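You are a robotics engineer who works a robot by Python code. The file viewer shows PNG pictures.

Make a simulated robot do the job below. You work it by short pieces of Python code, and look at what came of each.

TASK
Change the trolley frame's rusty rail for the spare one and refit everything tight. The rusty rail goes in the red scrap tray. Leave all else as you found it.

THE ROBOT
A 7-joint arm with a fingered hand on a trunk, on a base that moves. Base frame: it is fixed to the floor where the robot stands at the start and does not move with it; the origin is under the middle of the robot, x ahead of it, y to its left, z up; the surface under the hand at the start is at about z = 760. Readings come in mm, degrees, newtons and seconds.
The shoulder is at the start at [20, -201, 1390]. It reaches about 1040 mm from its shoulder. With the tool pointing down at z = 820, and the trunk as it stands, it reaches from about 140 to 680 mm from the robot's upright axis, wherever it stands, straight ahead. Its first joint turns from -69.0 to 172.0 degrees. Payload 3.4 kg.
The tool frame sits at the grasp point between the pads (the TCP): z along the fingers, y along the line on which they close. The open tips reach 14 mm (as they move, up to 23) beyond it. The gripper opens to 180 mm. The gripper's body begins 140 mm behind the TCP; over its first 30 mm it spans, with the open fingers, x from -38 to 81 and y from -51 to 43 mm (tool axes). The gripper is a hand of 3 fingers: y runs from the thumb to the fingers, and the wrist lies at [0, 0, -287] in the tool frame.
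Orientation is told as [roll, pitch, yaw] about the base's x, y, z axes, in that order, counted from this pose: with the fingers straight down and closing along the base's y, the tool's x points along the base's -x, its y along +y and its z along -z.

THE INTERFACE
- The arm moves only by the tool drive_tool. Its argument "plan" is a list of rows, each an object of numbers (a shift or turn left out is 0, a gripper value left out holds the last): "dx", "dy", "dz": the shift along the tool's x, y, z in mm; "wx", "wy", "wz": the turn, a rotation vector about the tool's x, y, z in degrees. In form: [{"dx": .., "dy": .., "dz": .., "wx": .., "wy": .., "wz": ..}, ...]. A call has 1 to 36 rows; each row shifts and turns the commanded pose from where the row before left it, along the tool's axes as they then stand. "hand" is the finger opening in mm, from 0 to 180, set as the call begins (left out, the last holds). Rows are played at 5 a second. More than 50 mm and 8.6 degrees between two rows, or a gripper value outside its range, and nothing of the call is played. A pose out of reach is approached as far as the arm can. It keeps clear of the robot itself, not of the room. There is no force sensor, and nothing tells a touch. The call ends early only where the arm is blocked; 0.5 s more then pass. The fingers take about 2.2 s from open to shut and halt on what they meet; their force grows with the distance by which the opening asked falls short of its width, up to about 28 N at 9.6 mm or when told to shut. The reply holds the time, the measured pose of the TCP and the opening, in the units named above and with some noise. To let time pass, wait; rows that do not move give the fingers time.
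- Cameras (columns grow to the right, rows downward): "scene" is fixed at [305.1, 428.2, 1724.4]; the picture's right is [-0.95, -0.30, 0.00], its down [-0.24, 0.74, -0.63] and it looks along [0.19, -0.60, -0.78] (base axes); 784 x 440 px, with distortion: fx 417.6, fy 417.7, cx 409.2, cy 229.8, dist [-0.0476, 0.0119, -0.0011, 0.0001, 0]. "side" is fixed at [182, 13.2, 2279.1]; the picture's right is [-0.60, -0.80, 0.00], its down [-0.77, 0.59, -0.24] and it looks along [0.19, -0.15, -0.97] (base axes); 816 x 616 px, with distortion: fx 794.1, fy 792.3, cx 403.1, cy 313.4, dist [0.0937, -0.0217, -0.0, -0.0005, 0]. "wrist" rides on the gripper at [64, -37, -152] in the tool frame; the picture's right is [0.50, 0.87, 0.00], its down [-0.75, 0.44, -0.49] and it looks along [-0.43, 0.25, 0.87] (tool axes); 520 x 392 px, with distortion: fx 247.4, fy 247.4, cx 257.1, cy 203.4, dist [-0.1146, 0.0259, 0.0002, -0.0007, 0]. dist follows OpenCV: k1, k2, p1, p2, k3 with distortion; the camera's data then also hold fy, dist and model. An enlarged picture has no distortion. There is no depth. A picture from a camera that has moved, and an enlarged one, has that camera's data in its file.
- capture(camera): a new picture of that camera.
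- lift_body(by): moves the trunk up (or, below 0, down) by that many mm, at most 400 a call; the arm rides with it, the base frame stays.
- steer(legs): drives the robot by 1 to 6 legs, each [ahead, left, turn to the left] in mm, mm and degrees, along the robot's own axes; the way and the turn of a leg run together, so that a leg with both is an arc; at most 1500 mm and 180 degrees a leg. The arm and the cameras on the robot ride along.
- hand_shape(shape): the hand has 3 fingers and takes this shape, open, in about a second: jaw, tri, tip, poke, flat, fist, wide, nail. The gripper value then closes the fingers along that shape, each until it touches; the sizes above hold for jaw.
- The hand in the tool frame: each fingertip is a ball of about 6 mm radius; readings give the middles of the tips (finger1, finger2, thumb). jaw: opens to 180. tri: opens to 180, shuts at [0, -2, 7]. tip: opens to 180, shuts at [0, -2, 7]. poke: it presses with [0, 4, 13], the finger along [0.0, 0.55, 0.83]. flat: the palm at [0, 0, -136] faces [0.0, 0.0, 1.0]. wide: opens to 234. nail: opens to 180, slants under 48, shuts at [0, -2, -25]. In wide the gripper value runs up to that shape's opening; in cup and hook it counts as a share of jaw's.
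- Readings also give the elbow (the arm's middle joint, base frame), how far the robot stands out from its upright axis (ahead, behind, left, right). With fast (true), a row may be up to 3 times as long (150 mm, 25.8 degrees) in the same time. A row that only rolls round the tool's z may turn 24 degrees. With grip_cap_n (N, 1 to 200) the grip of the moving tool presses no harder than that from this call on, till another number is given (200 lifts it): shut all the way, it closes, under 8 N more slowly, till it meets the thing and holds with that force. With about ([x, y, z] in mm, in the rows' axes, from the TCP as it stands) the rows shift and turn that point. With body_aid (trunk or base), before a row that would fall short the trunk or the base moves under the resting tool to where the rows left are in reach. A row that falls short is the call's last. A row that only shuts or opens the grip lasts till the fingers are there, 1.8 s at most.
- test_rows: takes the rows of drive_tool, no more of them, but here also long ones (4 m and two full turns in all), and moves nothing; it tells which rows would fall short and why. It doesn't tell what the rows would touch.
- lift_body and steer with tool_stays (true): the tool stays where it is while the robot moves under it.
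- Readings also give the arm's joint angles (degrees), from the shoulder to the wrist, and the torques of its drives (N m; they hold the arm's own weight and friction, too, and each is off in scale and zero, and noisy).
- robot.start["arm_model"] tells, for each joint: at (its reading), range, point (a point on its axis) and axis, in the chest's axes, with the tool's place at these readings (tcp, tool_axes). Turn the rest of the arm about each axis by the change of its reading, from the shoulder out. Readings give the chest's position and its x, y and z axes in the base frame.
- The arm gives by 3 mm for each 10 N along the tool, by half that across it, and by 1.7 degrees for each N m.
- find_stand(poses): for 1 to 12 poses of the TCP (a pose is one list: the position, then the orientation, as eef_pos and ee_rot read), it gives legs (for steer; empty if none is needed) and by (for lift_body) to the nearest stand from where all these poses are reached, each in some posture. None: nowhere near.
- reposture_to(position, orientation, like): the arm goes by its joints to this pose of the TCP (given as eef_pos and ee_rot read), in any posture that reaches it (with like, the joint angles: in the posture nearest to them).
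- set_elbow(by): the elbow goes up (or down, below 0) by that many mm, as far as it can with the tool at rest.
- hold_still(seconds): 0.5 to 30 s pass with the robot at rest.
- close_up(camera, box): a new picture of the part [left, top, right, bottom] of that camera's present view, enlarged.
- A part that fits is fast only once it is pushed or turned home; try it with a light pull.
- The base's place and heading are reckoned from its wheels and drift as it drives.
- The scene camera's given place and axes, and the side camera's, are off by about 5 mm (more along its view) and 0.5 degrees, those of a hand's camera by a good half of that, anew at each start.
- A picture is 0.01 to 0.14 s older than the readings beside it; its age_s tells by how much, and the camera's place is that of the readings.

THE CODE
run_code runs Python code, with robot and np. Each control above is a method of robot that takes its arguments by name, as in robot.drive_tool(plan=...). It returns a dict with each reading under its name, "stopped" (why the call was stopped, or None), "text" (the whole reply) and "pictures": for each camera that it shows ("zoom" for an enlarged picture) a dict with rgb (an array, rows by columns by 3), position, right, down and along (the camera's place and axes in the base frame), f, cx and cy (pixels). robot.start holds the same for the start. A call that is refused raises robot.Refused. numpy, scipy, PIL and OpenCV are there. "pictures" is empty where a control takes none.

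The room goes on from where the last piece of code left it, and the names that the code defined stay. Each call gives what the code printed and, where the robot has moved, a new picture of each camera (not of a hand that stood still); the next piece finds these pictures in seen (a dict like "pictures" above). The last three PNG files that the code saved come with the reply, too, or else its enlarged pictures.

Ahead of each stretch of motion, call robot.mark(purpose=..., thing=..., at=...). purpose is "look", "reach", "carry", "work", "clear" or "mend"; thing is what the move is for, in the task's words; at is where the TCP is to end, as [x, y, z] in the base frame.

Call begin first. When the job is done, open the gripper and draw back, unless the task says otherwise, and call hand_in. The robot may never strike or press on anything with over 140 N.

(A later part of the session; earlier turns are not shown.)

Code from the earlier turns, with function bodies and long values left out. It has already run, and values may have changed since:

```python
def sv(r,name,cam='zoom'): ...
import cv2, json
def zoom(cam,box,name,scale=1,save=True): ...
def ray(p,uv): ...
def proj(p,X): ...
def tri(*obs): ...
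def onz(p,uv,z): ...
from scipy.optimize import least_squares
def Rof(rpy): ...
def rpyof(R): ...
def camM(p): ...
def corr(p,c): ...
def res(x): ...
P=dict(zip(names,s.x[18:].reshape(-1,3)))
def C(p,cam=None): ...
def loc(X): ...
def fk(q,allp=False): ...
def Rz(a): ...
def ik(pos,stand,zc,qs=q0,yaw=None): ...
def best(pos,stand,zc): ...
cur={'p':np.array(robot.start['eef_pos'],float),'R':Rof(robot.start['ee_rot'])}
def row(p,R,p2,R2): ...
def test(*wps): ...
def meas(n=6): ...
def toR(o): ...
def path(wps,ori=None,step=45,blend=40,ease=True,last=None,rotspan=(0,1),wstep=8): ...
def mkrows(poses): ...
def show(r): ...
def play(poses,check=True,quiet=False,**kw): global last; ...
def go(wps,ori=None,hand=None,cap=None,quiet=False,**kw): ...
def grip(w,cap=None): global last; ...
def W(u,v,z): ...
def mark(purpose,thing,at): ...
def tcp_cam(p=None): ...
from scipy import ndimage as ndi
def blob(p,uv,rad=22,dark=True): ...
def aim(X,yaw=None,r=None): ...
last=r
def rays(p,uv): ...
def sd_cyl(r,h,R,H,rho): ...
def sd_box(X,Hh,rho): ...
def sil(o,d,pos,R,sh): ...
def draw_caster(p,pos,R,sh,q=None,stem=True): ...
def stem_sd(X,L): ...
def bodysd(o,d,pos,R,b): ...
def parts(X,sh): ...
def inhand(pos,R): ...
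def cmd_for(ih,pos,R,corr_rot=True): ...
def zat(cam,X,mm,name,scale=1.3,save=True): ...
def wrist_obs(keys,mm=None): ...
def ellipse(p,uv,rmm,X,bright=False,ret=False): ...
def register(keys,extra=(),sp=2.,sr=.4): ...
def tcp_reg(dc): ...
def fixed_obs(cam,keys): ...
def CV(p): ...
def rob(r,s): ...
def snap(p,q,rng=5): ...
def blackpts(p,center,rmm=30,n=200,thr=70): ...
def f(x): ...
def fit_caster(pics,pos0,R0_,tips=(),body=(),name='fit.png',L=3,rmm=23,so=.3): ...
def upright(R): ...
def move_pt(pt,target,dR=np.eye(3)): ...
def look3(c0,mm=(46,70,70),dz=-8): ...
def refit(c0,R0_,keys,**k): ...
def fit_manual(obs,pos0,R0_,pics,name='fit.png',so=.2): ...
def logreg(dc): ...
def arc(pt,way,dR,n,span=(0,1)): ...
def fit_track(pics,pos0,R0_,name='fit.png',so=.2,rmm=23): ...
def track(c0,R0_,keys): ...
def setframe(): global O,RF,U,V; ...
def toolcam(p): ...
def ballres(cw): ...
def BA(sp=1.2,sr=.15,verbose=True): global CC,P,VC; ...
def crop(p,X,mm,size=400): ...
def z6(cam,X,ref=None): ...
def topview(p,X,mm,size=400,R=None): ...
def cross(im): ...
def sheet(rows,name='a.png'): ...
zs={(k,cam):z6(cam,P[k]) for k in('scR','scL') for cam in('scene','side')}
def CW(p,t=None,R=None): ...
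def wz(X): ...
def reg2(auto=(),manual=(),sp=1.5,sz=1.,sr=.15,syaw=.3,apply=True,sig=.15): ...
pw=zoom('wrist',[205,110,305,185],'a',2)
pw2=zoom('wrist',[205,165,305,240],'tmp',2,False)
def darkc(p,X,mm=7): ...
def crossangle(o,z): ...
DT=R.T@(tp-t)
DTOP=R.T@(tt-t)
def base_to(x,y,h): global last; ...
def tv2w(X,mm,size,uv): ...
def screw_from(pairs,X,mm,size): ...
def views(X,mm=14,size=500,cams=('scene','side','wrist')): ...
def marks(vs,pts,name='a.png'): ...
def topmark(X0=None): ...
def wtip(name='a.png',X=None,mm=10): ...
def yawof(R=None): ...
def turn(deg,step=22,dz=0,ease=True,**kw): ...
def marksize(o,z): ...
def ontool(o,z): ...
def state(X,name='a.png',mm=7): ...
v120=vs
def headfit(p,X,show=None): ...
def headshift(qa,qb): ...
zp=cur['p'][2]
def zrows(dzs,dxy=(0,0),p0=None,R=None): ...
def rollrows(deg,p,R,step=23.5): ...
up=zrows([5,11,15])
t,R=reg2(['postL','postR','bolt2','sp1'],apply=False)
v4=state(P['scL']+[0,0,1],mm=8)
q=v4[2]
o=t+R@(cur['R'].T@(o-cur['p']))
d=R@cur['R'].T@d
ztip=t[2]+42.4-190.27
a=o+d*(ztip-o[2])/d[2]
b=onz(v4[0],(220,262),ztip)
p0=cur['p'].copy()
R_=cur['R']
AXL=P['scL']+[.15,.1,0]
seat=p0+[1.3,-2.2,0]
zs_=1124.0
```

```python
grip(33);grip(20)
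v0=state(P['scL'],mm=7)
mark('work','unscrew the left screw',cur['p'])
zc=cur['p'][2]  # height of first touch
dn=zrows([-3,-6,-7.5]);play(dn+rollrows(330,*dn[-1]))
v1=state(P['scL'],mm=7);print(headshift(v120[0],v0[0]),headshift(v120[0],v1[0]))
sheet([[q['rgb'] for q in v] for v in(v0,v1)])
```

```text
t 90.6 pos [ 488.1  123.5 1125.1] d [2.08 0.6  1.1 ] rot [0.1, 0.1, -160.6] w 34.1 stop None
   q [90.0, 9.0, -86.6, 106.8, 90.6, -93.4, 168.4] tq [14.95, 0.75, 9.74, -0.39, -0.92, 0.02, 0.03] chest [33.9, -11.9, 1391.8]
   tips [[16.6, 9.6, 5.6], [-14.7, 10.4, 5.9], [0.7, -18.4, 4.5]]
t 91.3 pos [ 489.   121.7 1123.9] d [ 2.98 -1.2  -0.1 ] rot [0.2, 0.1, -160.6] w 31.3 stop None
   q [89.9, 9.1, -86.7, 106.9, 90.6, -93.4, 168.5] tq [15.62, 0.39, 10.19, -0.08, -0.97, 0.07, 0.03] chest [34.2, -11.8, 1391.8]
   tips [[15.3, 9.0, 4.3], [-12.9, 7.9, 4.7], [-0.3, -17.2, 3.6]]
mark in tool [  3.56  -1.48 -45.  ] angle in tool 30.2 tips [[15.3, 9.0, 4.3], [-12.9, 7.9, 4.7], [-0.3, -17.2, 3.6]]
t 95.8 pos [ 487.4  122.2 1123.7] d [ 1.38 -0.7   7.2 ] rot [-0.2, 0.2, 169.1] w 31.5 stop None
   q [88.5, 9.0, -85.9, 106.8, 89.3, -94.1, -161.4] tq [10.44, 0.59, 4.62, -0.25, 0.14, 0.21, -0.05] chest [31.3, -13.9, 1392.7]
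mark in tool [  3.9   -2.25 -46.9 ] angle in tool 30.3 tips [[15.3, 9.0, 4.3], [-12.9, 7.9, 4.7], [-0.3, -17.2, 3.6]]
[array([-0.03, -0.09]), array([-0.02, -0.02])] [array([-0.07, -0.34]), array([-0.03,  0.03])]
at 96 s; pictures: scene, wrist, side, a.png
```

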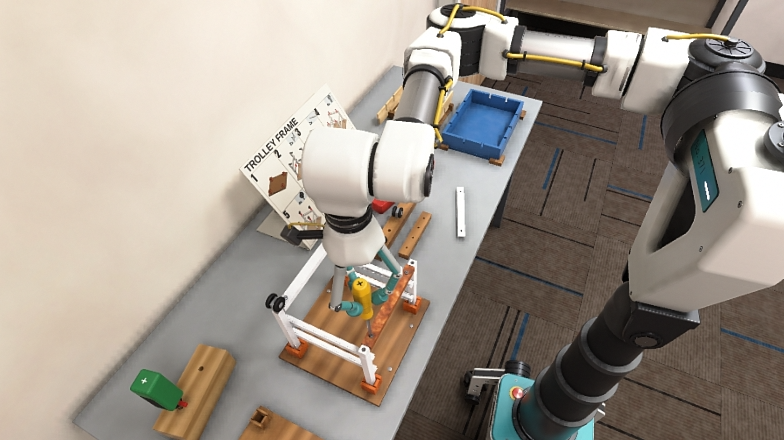

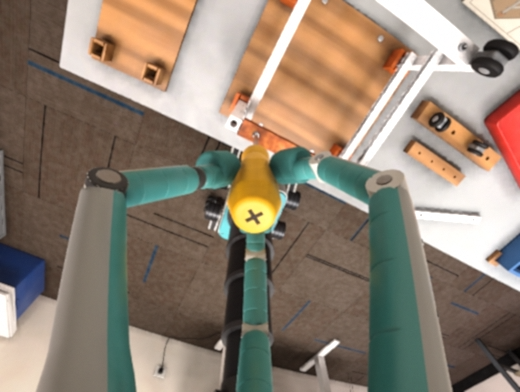

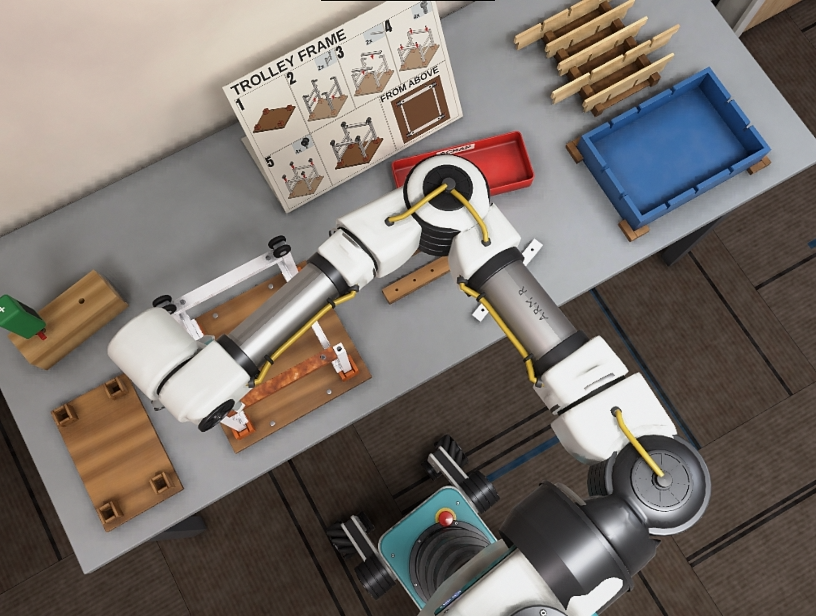

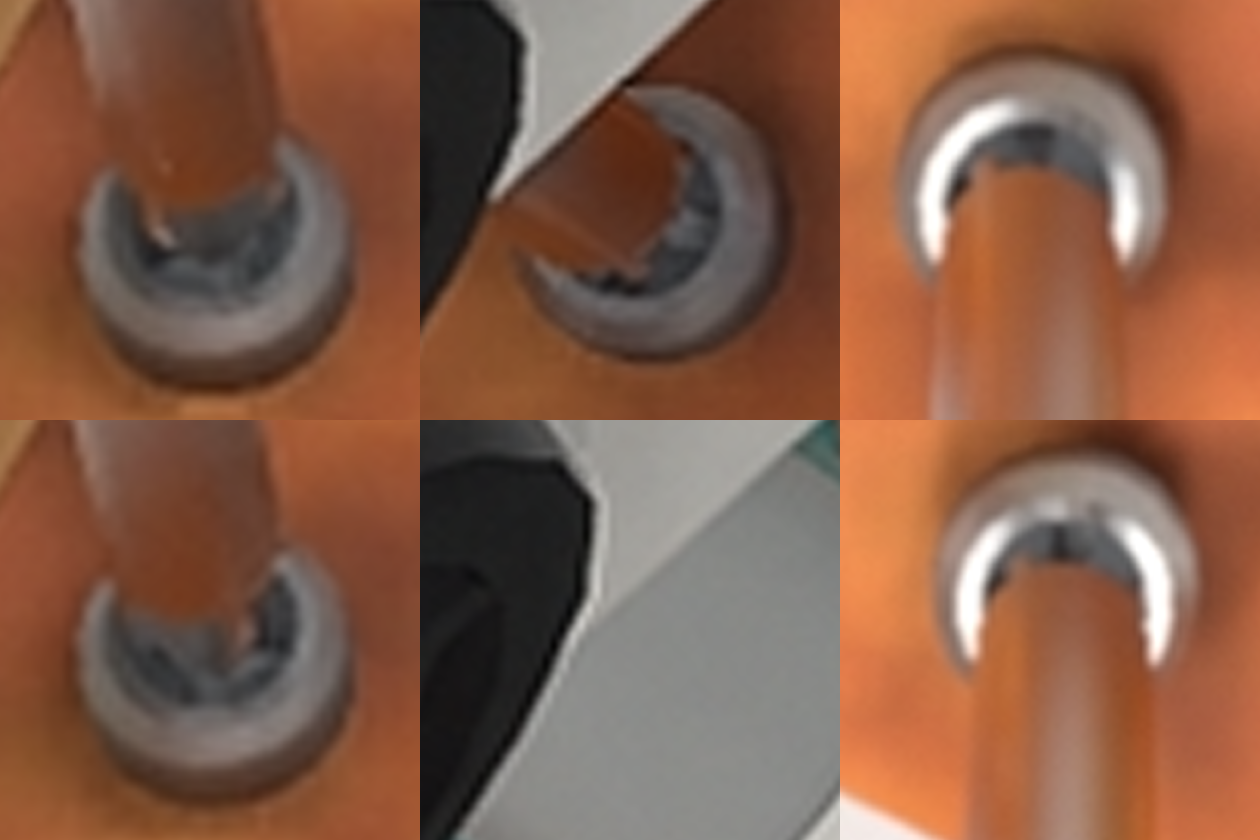

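```python
up=zrows([4,9,11.5]);play(up+rollrows(-330,*up[-1]))
t,R=reg2(['postL','postR','bolt2','sp1'],apply=False)
v4=state(P['scL']+[0,0,1],mm=7)
```

```text
t 100.3 pos [ 487.   122.  1128.1] d [ 0.98 -0.9   0.1 ] rot [0.2, -0.3, -160.5] w 31.2 stop None
   q [88.5, 8.9, -85.3, 106.7, 89.8, -95.1, 168.5] tq [16.04, -0.67, 10.98, -0.85, -1.01, 0.07, 0.01] chest [33.5, -13.0, 1395.7]
reg [-0.4  -0.06  0.09 -0.21  0.1   0.05] res [ 0.08  0.06 -0.08 -0.05 -0.01 -0.08  0.    0.09] -> [ 485.62  122.84 1128.09] [   0.16   -0.16 -160.51]
mark in tool [  3.28  -0.9  -45.16] angle in tool 29.2 tips [[15.0, 7.3, 4.8], [-12.9, 7.9, 4.7], [-0.3, -17.2, 3.6]]
at 100 s; pictures: scene, wrist, side, a.png
```

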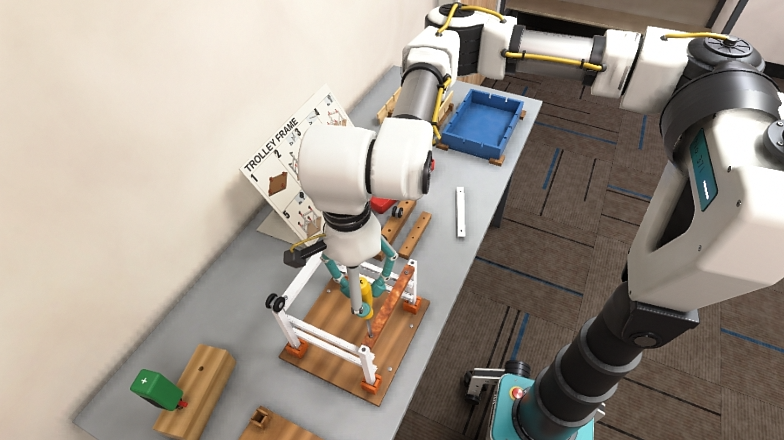

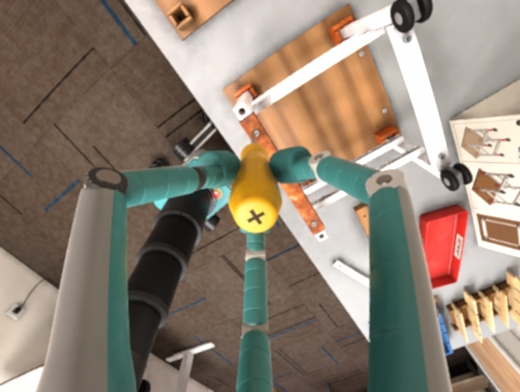

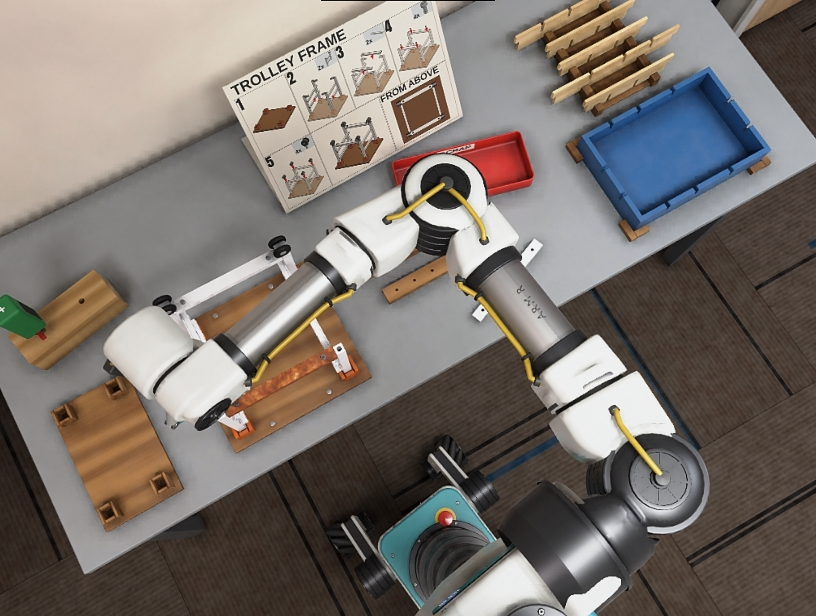

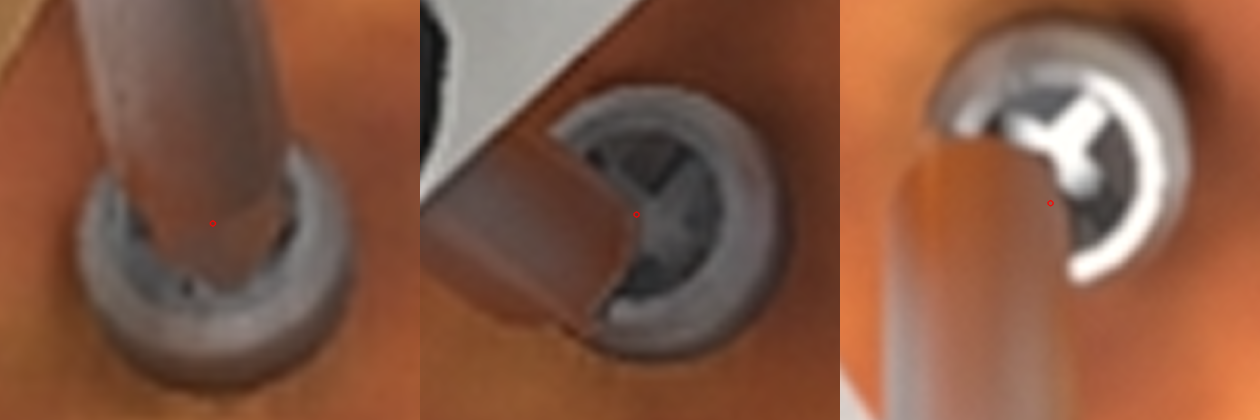

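```python
def headxy(X,q=None):
    """lower outline of the grey head in the scene view: circle centre, as a rise along the vertical through X"""
    q=q or crop(C(z6('scene',X)),X,9,450);im=cv2.GaussianBlur(q['rgb'].astype(np.float32),(0,0),3);s=(im[...,0]-im[...,2])/(im.sum(2)+30);g=im.mean(2)
    return q,s
def flange():
    p=toolcam(zoom('wrist',[212,118,298,183],'tmp',1,False));im=cv2.GaussianBlur(p['rgb'].astype(np.float32),(0,0),1.2)
    y=(im[...,1]-im[...,2])/(im[...,0]+20);return p,y
def tipref():
    p,y=flange();m=(y>.5).astype(np.uint8);l,n=ndi.label(m);m=l==l[330,260];cols=np.arange(205,312);top=np.array([np.argmax(m[:,c]) for c in cols])
    s=least_squares(lambda x:np.hypot(cols-x[0],top-x[1])-x[2],[258,230,85],loss='cauchy');return np.array([s.x[0],s.x[1]-s.x[2]]),p
TR0,p_=tipref();print(TR0)
def rise(X,h,refq):
    """rise of the head over X, near the guess h, by matching the head's outline with refq"""
    q=crop(C(z6('scene',X+[0,0,h])),X+[0,0,h+1],7,420);hs=headshift(refq,q)[0];e=(proj(q,X+[0,0,h+2])-proj(q,X+[0,0,h+1]))/30
    return h+hs@e/(e@e),hs-(hs@e/(e@e))*e,q
SEAT=np.array([1.3,-2.2,0])
def stroke(ax,zt,deg=330,press=5.5,lift=4,gain=.7,seat=None):
    """from the wound-back hover: seat, press, turn, lift clear, wind back. zt = hand height at first touch"""
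    R_=cur['R'];seat=SEAT if seat is None else seat;A=np.r_[ax[:2],0];z=lambda v:np.array([0,0,v])
    ps=[(A+seat+z(zt+2.5),R_),(A+seat+z(zt),R_),(A+seat*.6+z(zt-press*.55),R_),(A+z(zt-press),R_)];ps+=rollrows(deg,*ps[-1]);R2=ps[-1][1];zz=zt+gain
    ps+=[(A+z(zz-press*.4),R2),(A+z(zz+lift*.6),R2),(A+z(zz+lift),R2)]
    bk=rollrows(-deg,*ps[-1]);play(ps,quiet=True);return play(bk,quiet=True)
h=1.0;zt=1123.8
hh,res_,q=rise(P['scL'],h,v120[0]);print('rise',hh,res_);qs=[q]
for i in range(3):
    stroke(AXL,zt);hn,res_,q=rise(P['scL'],hh+.7,v120[0]);tr,_=tipref();print(i,'rise',round(hn,2),res_,'flange',tr-TR0,last['time'],last['eef_pos'],last['joint angles'][6]);qs.append(q)
    if not .35<hn-hh<1.2 or np.abs(tr-TR0).max()>5: hh=hn;print('check');break
    zt+=hn-hh;hh=hn
v=state(P['scL']+[0,0,hh],mm=8);sheet([[q['rgb'] for q in v],[q['rgb'] for q in (qs+qs)[1:4]]])
```

```text
[255.65  -0.  ]
rise 0.9105654516531513 [-0.04  0.01]
0 rise 1.4 [-0.01  0.  ] flange [0. 0.] 109.1 [487.8, 122.8, 1129.0] 168.3
1 rise 2.23 [-0.01  0.  ] flange [0. 0.] 118.1 [487.9, 123.4, 1129.4] 168.8
2 rise 2.91 [-0.05  0.01] flange [0. 0.] 126.9 [487.9, 122.5, 1130.3] 168.5
mark in tool [  2.07  -1.44 -45.32] angle in tool 30.4 tips [[15.0, 8.1, 4.6], [-13.1, 8.0, 5.8], [-0.3, -17.2, 3.6]]
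at 127 s; pictures: scene, wrist, side, a.png
```

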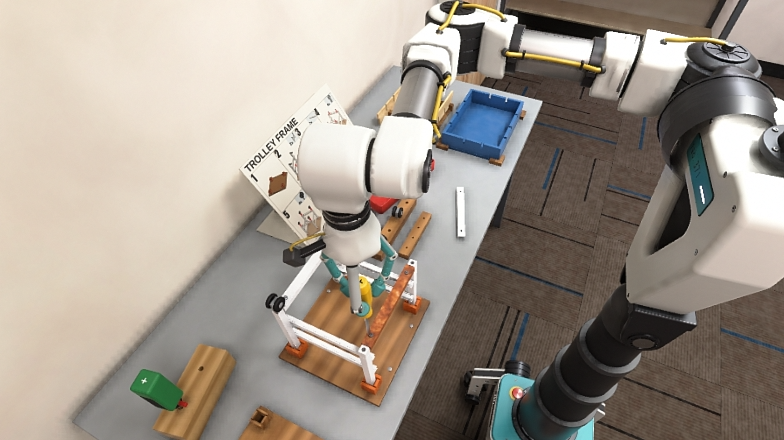

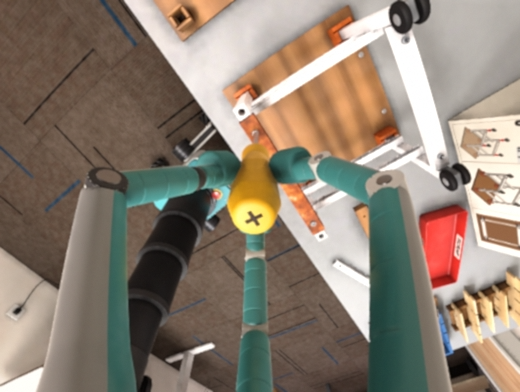

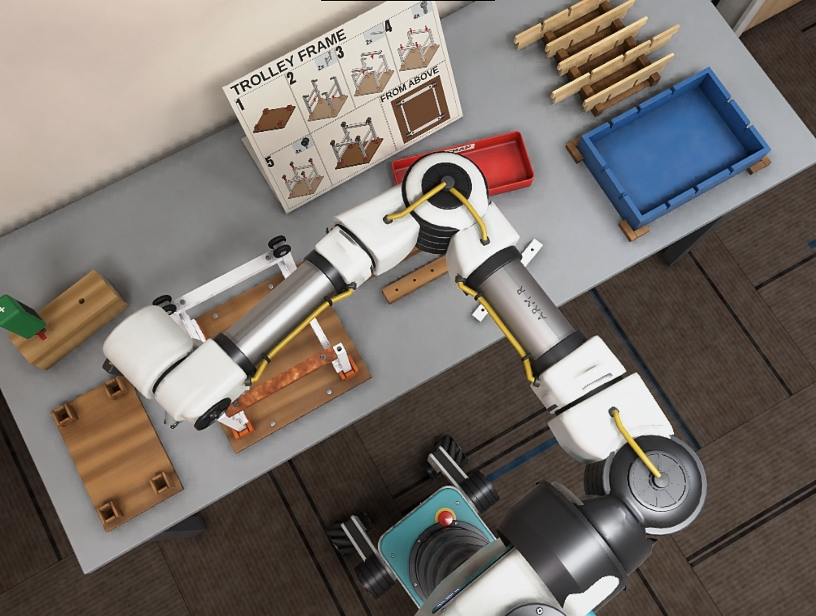

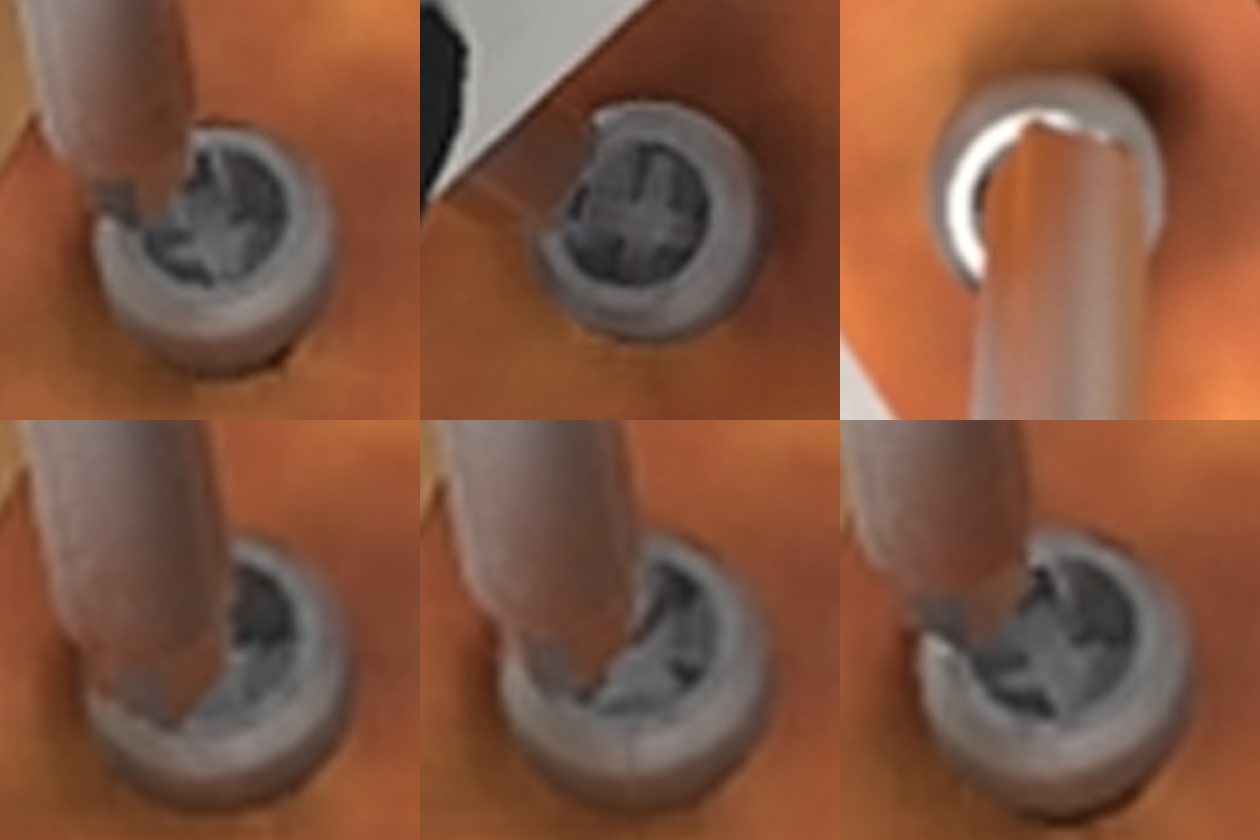

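```python
def drv_from(pm,pfz,zt0,dbg=None):
    """screwdriver axis in tool axes from the top mark and the handle's lower rim"""
    o=darkc(toolcam(pm),np.array([2,-1,zt0]),12);sz=marksize(o,-39.1);zt=-153.63+114.53*2.984/sz;top=onz(o[0],o[1],zt)
    p=toolcam(pfz);im=cv2.GaussianBlur(p['rgb'].astype(np.float32),(0,0),p['f']/1484);y=(im[...,1]-im[...,2])/(im[...,0]+20)
    c=np.array([top[0],top[1],zt+100]);a=np.radians(-30+np.linspace(-70,70,57));D=np.c_[np.cos(a),np.sin(a),0*a]
    for rng in(5,2,1.2):
        rr=np.arange(12-rng,12+rng,.03);Q=c+rr[None,:,None]*D[:,None,:];uv=proj(p,Q.reshape(-1,3)).reshape(len(a),-1,2);v=ndi.map_coordinates(y,[uv[...,1],uv[...,0]],order=1,mode='nearest')
        E=c+rr[np.gradient(ndi.gaussian_filter1d(v,3,axis=1),axis=1).argmin(1)][:,None]*D
        s=least_squares(lambda x:np.linalg.norm(E[:,:2]-x,axis=1)-RFL,c[:2],loss='cauchy',f_scale=.1);c=np.r_[s.x,c[2]]
    return top,c,top+(c-top)*1.9027,float(np.median(np.abs(s.fun)))
RFL=12.0
a=drv_from(pw2,pw,-39);print(a,DT)
DCAL=DT-a[2];DCAL[2]=0;print(DCAL)
def drv():
    pm=zoom('wrist',[212,183,298,248],'tmp',1,False);pf=zoom('wrist',[212,118,298,183],'tmp',1,False);top,c,tip,e=drv_from(pm,pf,-44);return tip+DCAL,top,e
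tipT,top,e=drv();print(tipT,top,e)
t,R=reg2(['postL','postR','bolt2','sp1'],apply=False);tp=t+R@tipT;print(tp-P['scL'],'hand',t-P['scL'])
vs=views(P['scL']+[0,0,5],8,420);marks(vs,[tp,P['scL']+[0,0,hh]])
```

```text
(array([  1.28,   0.25, -39.36]), array([ 1.77, -2.  , 60.64]), array([  2.2 ,  -4.04, 150.91]), 0.056738852626603276) [  1.96  -4.24 151.09]
[-0.25 -0.2   0.  ]
[  8.99   0.27 130.  ] [  7.41   5.48 -60.27] 0.46512316447958746
reg [ 0.35  0.29  0.04 -0.1   0.02 -0.  ] res [ 0.09  0.09 -0.08 -0.07  0.01 -0.12 -0.02  0.1 ] -> [ 486.37  123.2  1129.86] [   0.09   -0.05 -160.57]
[ 9.03  2.91 22.75] hand [  0.5    0.39 152.76]
at 127 s; pictures: a.png
```

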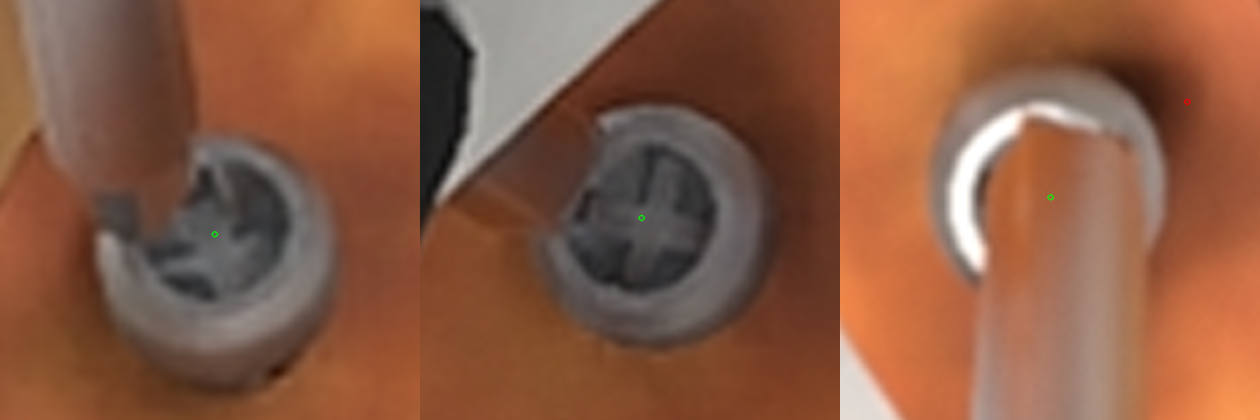

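```python
def darkc(p,X,mm=7):
    n_=int(200*mm/11*1.5);q=crop(p,X,mm,n_);im=q['rgb'].astype(int);yel=(im[...,0]-im[...,2]>70)&(im[...,1]>.62*im[...,0]);hole=ndi.binary_fill_holes(yel)&~yel
    l,n=ndi.label(hole);k=np.argmax(np.bincount(l.ravel())[1:])+1;reg=ndi.binary_dilation(l==k,iterations=6);g=im[...,0];lo=np.percentile(g[l==k],30);hi=np.median(g[reg&yel])
    m=reg&(g<(lo+hi)/2);yy,xx=np.nonzero(m);return q,np.array([xx.mean(),yy.mean()]),np.c_[xx,yy]
o=darkc(toolcam(pw2),DTOP,12);MS=marksize(o,-39.1);print(MS)
def drv_from(pm,pfz,zt0):
    o=darkc(toolcam(pm),np.array([2,-1,zt0]),12);sz=marksize(o,-39.1);zt=-153.63+114.53*MS/sz;top=onz(o[0],o[1],zt)
    p=toolcam(pfz);im=cv2.GaussianBlur(p['rgb'].astype(np.float32),(0,0),p['f']/1484);y=(im[...,1]-im[...,2])/(im[...,0]+20)
    c=np.array([top[0],top[1],zt+100]);a=np.radians(-30+np.linspace(-70,70,57));D=np.c_[np.cos(a),np.sin(a),0*a]
    for rng in(5,2,1.2):
        rr=np.arange(12-rng,12+rng,.03);Q=c+rr[None,:,None]*D[:,None,:];uv=proj(p,Q.reshape(-1,3)).reshape(len(a),-1,2);v=ndi.map_coordinates(y,[uv[...,1],uv[...,0]],order=1,mode='nearest')
        E=c+rr[np.gradient(ndi.gaussian_filter1d(v,3,axis=1),axis=1).argmin(1)][:,None]*D
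        s=least_squares(lambda x:np.linalg.norm(E[:,:2]-x,axis=1)-RFL,c[:2],loss='cauchy',f_scale=.1);c=np.r_[s.x,c[2]]
    return top,c,top+(c-top)*1.9027,float(np.median(np.abs(s.fun)))
a=drv_from(pw2,pw,-39);DCAL=DT-a[2];DCAL[2]=0;print(a,DCAL)
tipT,top,e=drv();print(tipT,top,e);tp=t+R@tipT;print(tp-P['scL']);marks(vs,[tp,P['scL']+[0,0,hh]])
```

```text
3.089143844900456
(array([  1.18,   0.34, -39.13]), array([ 1.71, -1.97, 60.87]), array([  2.2 ,  -4.06, 151.14]), 0.05626514309050634) [-0.24 -0.18  0.  ]
[  2.25  -0.85 145.55] [  1.77  -1.25 -44.72] 0.03211583444014643
[2.29 1.7  7.21]
at 127 s; pictures: a.png
```

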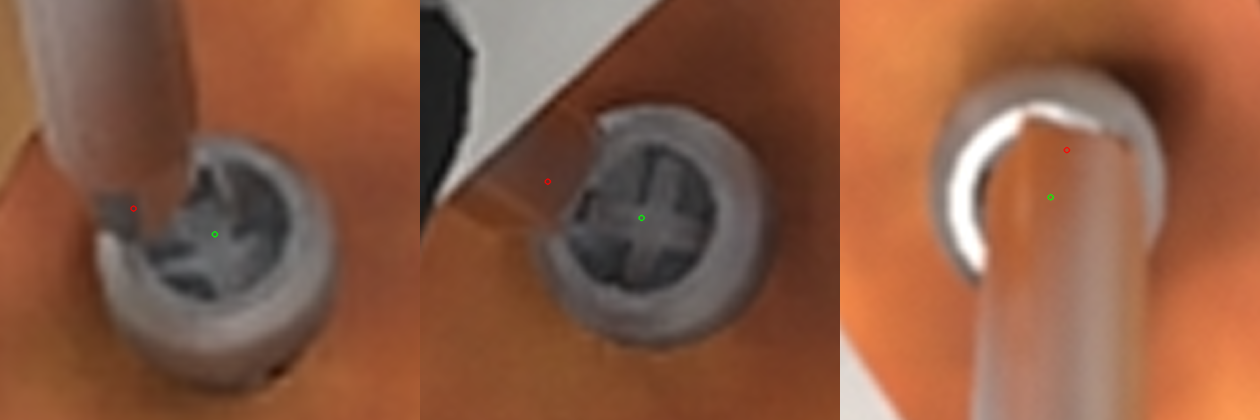

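```python
def loosen(key,n,lm,press=5.5):
    global hh,zt
    qs=[]
    for i in range(n):
        tipT,top,e=drv();t,R=reg2q(lm);tp=t+R@tipT
        if e>.15 or np.linalg.norm(tipT[:2])>7: print('tip?',tipT,e);break
        off=t-cur['p'];ax=P[key]-off*.7;seat=(cur['p']+(P[key]-tp)-ax)*[1,1,0]
        stroke(ax,zt,seat=seat,press=press);hn,res_,q=rise(P[key],hh+.7,REFQ);qs.append(q)
        print(i,'tip',tipT,'seat',seat[:2],'rise',round(hn,2),res_,last['time'],last['joint angles'][6]);d=hn-hh;zt+=d;hh=hn
        if not .35<d<1.2: print('check');break
    return qs
import io,contextlib
def reg2q(lm,**k):
    with contextlib.redirect_stdout(io.StringIO()): return reg2(lm,apply=False,**k)
REFQ=v120[0];LML=['postL','postR','bolt2','sp1']
qs=loosen('scL',4,LML)
v=state(P['scL']+[0,0,hh-1],mm=10)
```

```text
0 tip [  2.28  -0.86 145.93] seat [-1.93 -1.42] rise 3.41 [-0.04  0.01] 135.7 168.7
1 tip [  1.69  -0.5  145.73] seat [-1.56 -1.2 ] rise 4.55 [-0.23  0.04] 144.9 168.2
2 tip [  1.97  -0.09 145.28] seat [-1.78 -0.72] rise 4.33 [-0.32  0.06] 154.1 167.9
check
mark in tool [  4.59  -3.   -49.04] angle in tool 29.9 tips [[14.9, 8.0, 4.0], [-13.1, 8.0, 5.8], [-0.3, -17.2, 3.6]]
at 154 s; pictures: scene, wrist, side, a.png
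```

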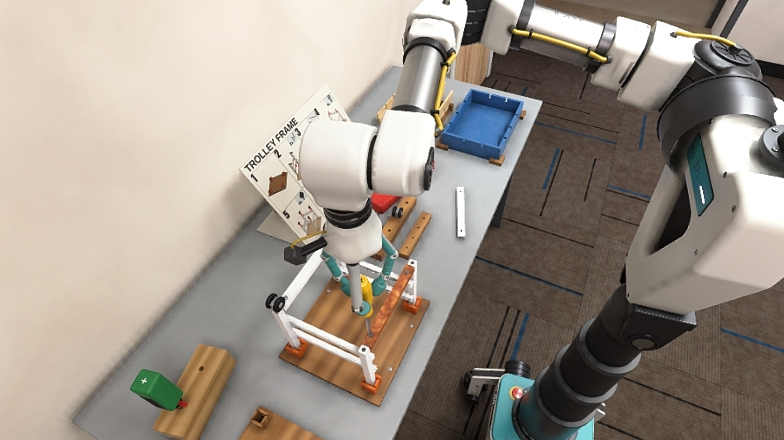

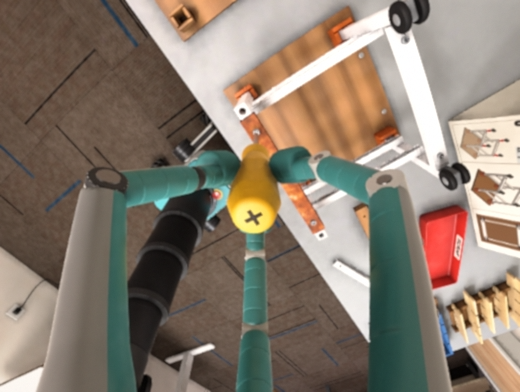

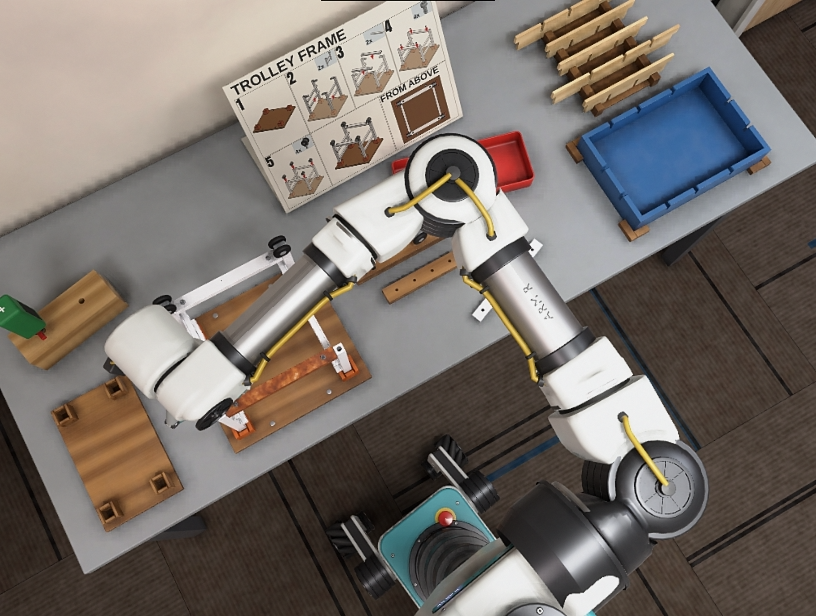

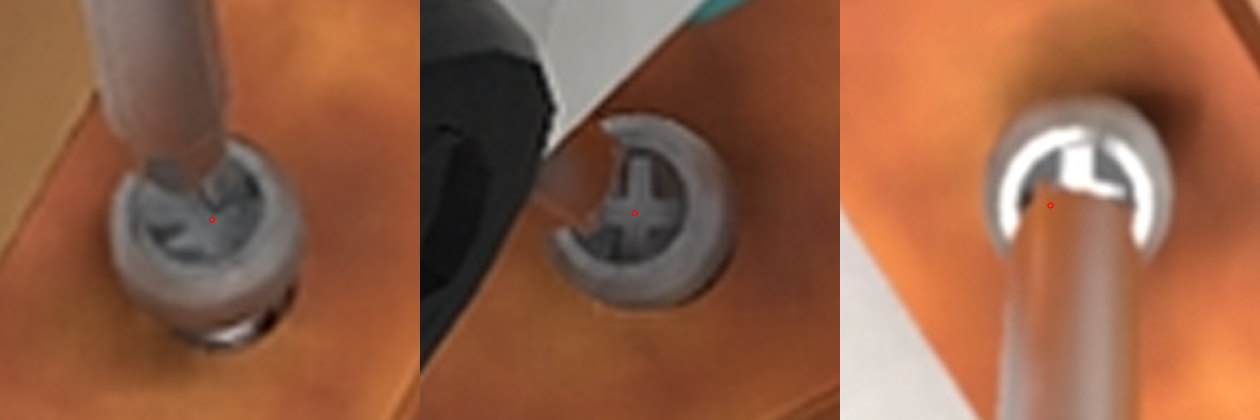

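```python
def rimfit(vs,X,r=3.05,arcs=None):
    """recess rim (dark inside, light ring outside) as a level circle, in several views"""
    c=np.array(X,float);a=np.linspace(0,2*np.pi,72,endpoint=False);D=np.c_[np.cos(a),np.sin(a),0*a];gs=[cv2.GaussianBlur(q['rgb'].astype(np.float32).min(2),(0,0),2) for q in vs]
    for rng in(1.,.6,.4):
        obs=[]
        for q,g in zip(vs,gs):
            rr=np.arange(r-rng,r+rng,.02);Q=c+rr[None,:,None]*D[:,None,:];uv=proj(q,Q.reshape(-1,3)).reshape(len(a),-1,2);v=ndi.map_coordinates(g,[uv[...,1],uv[...,0]],order=1,mode='nearest');dv=np.gradient(v,axis=1);j=dv.argmax(1)
            ok=(dv.max(1)>np.percentile(dv.max(1),35))&(j>1)&(j<len(rr)-2);obs.append(rays(q,uv[np.arange(len(a)),j][ok]))
        def f(x): return np.concatenate([np.linalg.norm((o+d*((x[2]-o[2])/d[:,2])[:,None]-x)[:,:2],axis=1)-r for o,d in obs])
        s=least_squares(f,c,loss='cauchy',f_scale=.08);c=s.x
    return c,float(np.median(np.abs(s.fun)))
ref=[crop(C(zs['scL',cam]),P['scL'],8,420) for cam in('scene','side')];c0,e0=rimfit(ref,P['scL']);print('tight',c0-P['scL'],e0)
vs=views(P['scL']+[0,0,4],8,420,('scene','side'));c1,e1=rimfit(vs,P['scL']+[0.3,0,4.4]);print('now',c1-c0,e1);marks(vs+ref,[c1,c0]);print(last['elbow'],last['joint angles'])
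```

```text
tight [0.12 0.06 0.37] 0.07060691087046456
now [ 0.38 -0.1   4.14] 0.06243413067535952
[431.0, -244.7, 1445.9] [99.1, 9.2, -93.7, 107.1, 97.6, -85.2, 167.9]
at 154 s; pictures: a.png
```

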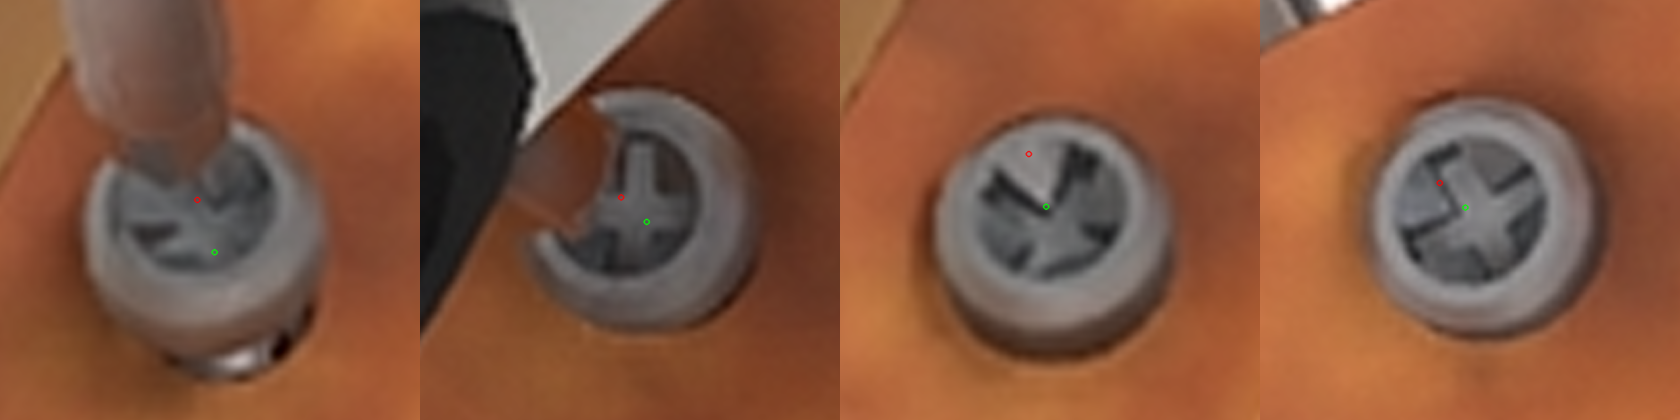

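```python
nw=fixed_obs('scene',['postL','postR']);print()
for k,p,uv in nw: print(k,onz(C(p),uv,P[k][2])-P[k])
print([headshift(REFQ,q)[0] for q in qs])
sheet([[q['rgb'] for q in qs]])
```

```text
postL scene [-0.1 -0. ] 0.11; postR scene [0. 0.] 0.16; 
postL [0.01 0.06 0.  ]
postR [-0.03  0.08  0.  ]
[array([-0.02,  0.1 ]), array([-0.26, -0.15]), array([-0.25,  0.46])]
at 154 s; pictures: a.png
```

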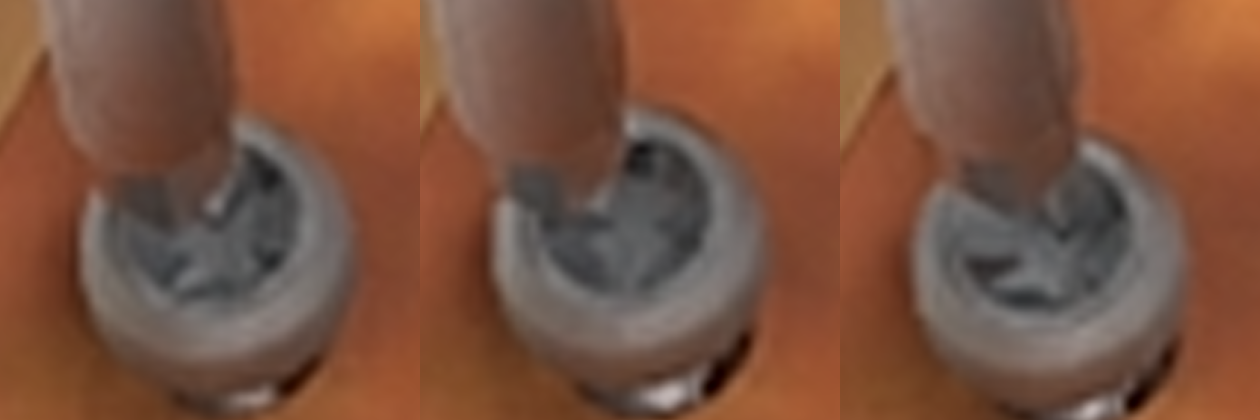

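```python
P['scL_tight']=P['scL'].copy();scL_loose=c1.copy()
refR=[crop(C(zs['scR',cam]),P['scR'],8,420) for cam in('scene','side')];cR0,e0=rimfit(refR,P['scR']);print(cR0-P['scR'],e0);scL0=c0.copy()
tipT,top,e=drv();t,R=reg2q(LML);print(tipT,t-cur['p']);cur['p']=cur['p']+(t-cur['p'])*[1,1,0]
hv=P['scR']-(cur['R']@tipT)*[1,1,0];hv[2]=1128.5
mark('reach','right screw of the rusty rail, with the screwdriver',hv)
go([cur['p']+[0,0,14],np.r_[hv[:2],1144],hv],step=35,blend=14)
LMR=['postL','postR','bolt2','bolt3','sp1','sp2']
t,R=reg2(LMR,apply=False);tipT,top,e=drv();tp=t+R@tipT;print(tipT,tp-P['scR'])
vs=views(P['scR']+[0,0,2],8,420);marks(vs,[tp-[0,0,2],P['scR']])
```

```text
[0.07 0.03 0.55] 0.08229867115361178
[  1.65  -0.3  145.2 ] [-0.61  0.42  0.14]
t 156.4 pos [ 462.8  -37.7 1130.3] d [-0.07 -0.94  1.8 ] rot [0.1, -0.2, -160.4] w 31.2 stop None
   q [99.4, 32.7, -94.8, 127.2, 96.4, -85.8, 164.5] tq [14.03, -0.26, 9.89, -1.73, -1.19, -0.11, 0.02] chest [33.5, -15.3, 1389.6]
skip postL
bad bolt3 2.18
reg [-0.6  -0.18  0.65 -0.11  0.16  0.15] res [ 0.04  0.03 -0.05 -0.03  0.08 -0.08 -0.05  0.1 ] -> [ 462.27  -36.94 1129.15] [   0.05   -0.19 -160.41]
[  2.16  -0.7  145.28] [-0.68  0.1   7.01]
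at 156 s; pictures: scene, wrist, side, a.png
```

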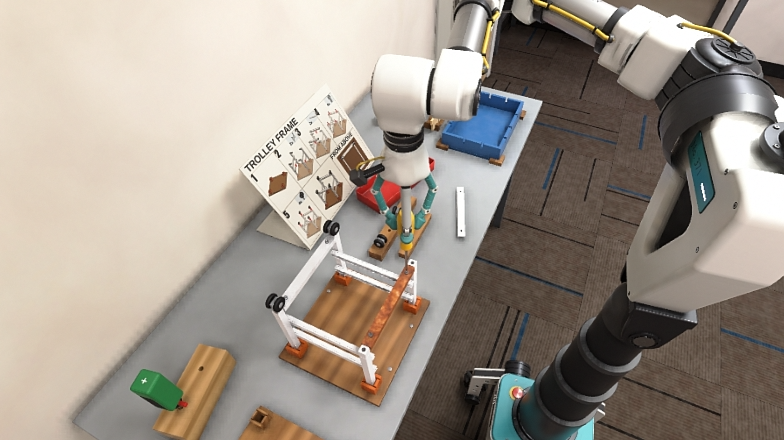

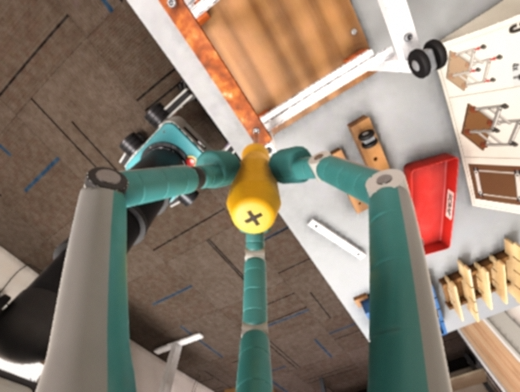

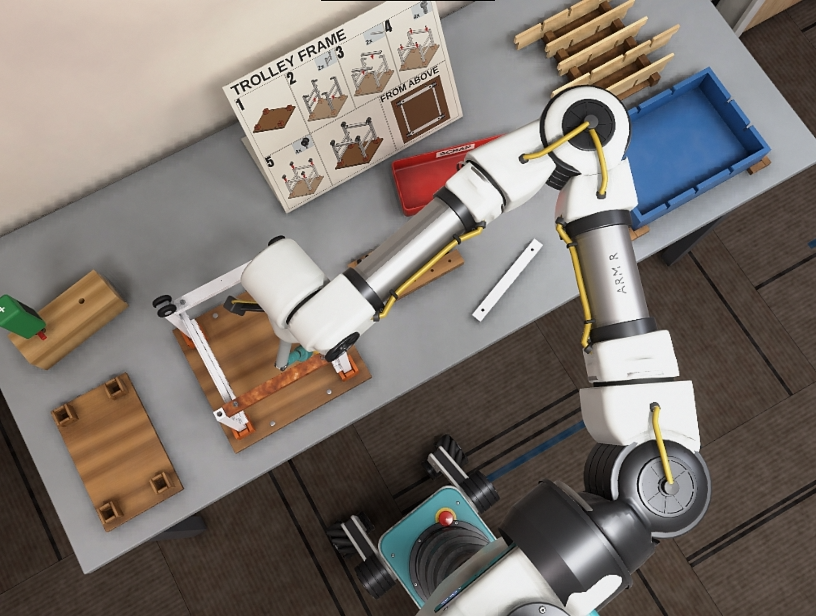

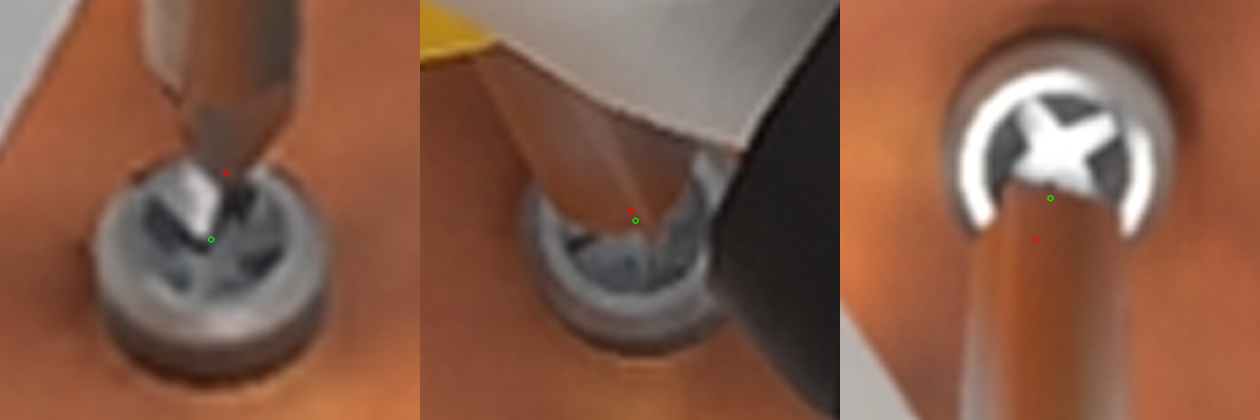

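```python
REFQ=crop(C(z6('scene',P['scR'])),P['scR']+[0,0,1],7,420);hh=0.;zt=1122.0
mark('work','unscrew the right screw',[P['scR'][0],P['scR'][1],1122])
LMR=['postR','bolt2','sp1','sp2']
qs=loosen('scR',1,LMR,press=10)
if hh>.35: qs+=loosen('scR',4,LMR)
v=state(P['scR']+[0,0,hh-1],mm=10)
```

```text
0 tip [  2.16  -0.7  145.4 ] seat [-1.2  -1.06] rise 0.59 [ 0.01 -0.  ] 165.3 163.7
0 tip [  1.64  -1.8  145.  ] seat [-0.71 -2.19] rise 1.19 [-0.05  0.  ] 174.1 164.0
1 tip [  2.06  -2.32 144.69] seat [-1.07 -2.99] rise 1.93 [-0.05  0.  ] 183.2 163.9
2 tip [  1.37  -0.66 144.27] seat [-1.08 -0.69] rise 2.61 [-0.02  0.  ] 192.0 162.9
3 tip [  0.69   0.75 143.55] seat [-1.06  0.46] rise 3.29 [-0.09  0.  ] 200.8 162.7
mark in tool [  4.82  -2.82 -50.05] angle in tool 30.7 tips [[14.1, 9.8, 5.3], [-12.7, 7.2, 4.6], [-0.3, -17.2, 3.6]]
at 201 s; pictures: scene, wrist, side, a.png
```

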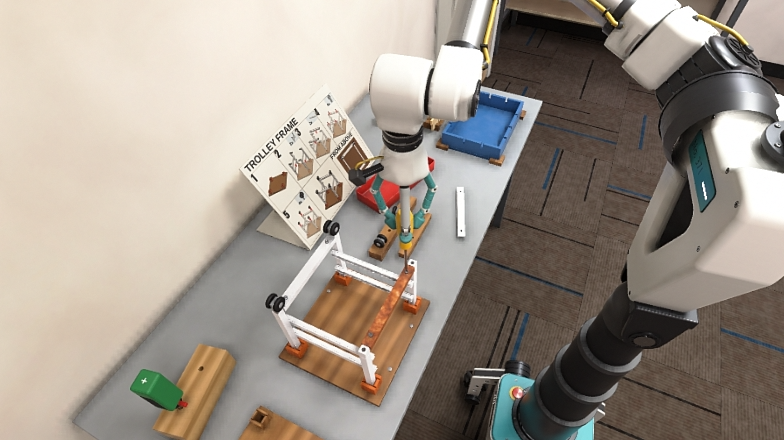

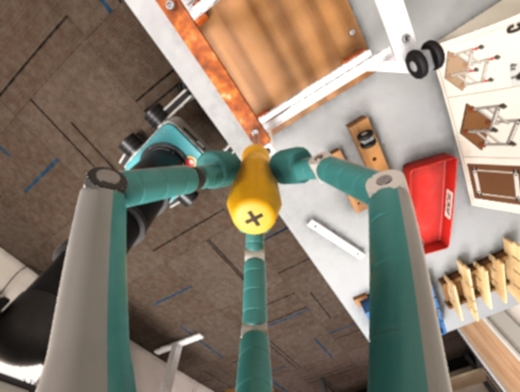

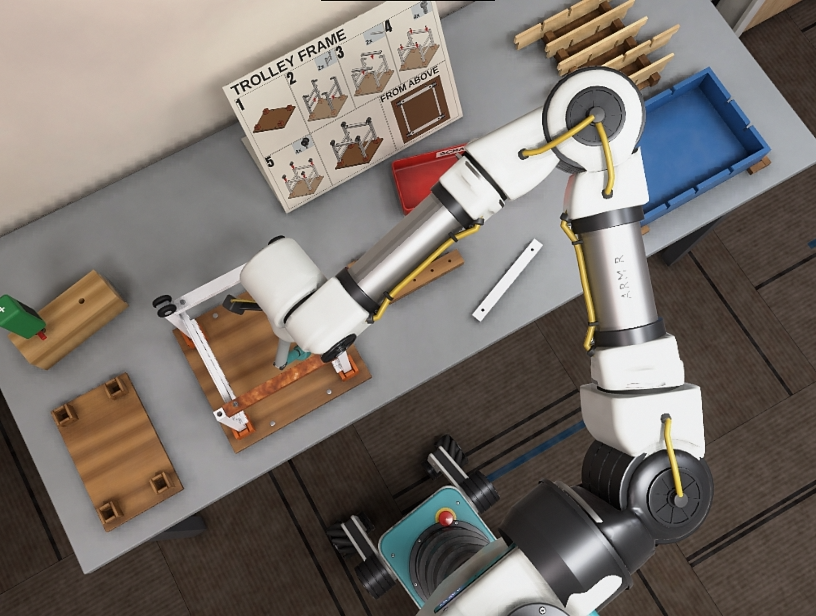

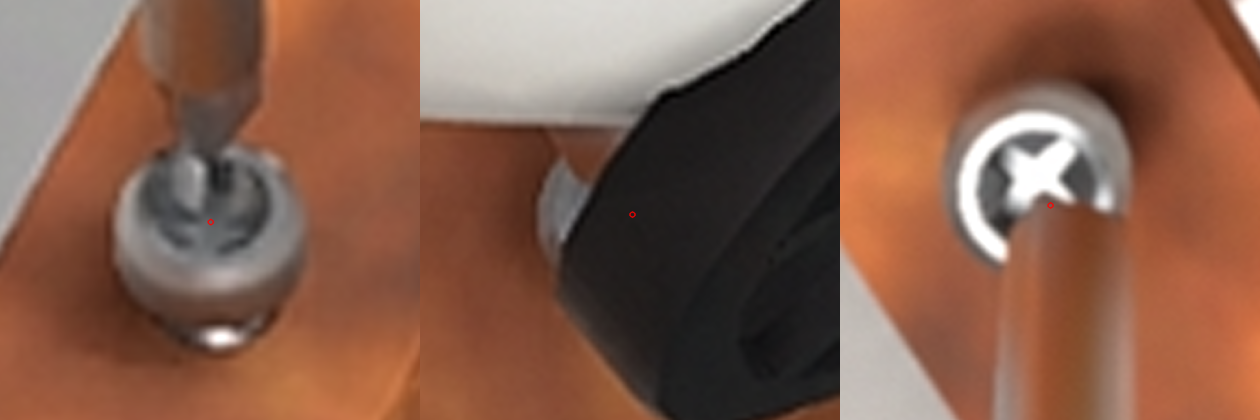

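```python
zt-=1.2
qs=loosen('scR',1,LMR)
tipT,top,e=drv();t,R=reg2q(LMR);tp=t+R@tipT;off=t-cur['p'];ax=P['scR']-off*.7;seat=(cur['p']+(P['scR']-tp)-ax)*[1,1,0]
stroke(ax,zt,deg=270,seat=seat,press=5,gain=.3,lift=6);hn,res_,q=rise(P['scR'],hh+.4,REFQ);print(hn,res_,last['joint angles'],last['elbow'])
v=state(P['scR']+[0,0,hh-1],mm=10)
```

```text
0 tip [  0.99   0.05 144.05] seat [-0.72  0.33] rise 3.72 [-0.56  0.01] 209.6 162.0
4.425411133032966 [-0.23  0.01] [118.0, 27.9, -114.4, 126.8, 104.3, -67.8, 161.2] [367.4, -369.1, 1549.2]
mark in tool [  3.89  -1.84 -49.65] angle in tool 30.8 tips [[14.1, 9.8, 5.3], [-13.4, 8.4, 6.0], [-0.3, -17.2, 3.6]]
at 217 s; pictures: scene, wrist, side, a.png
```

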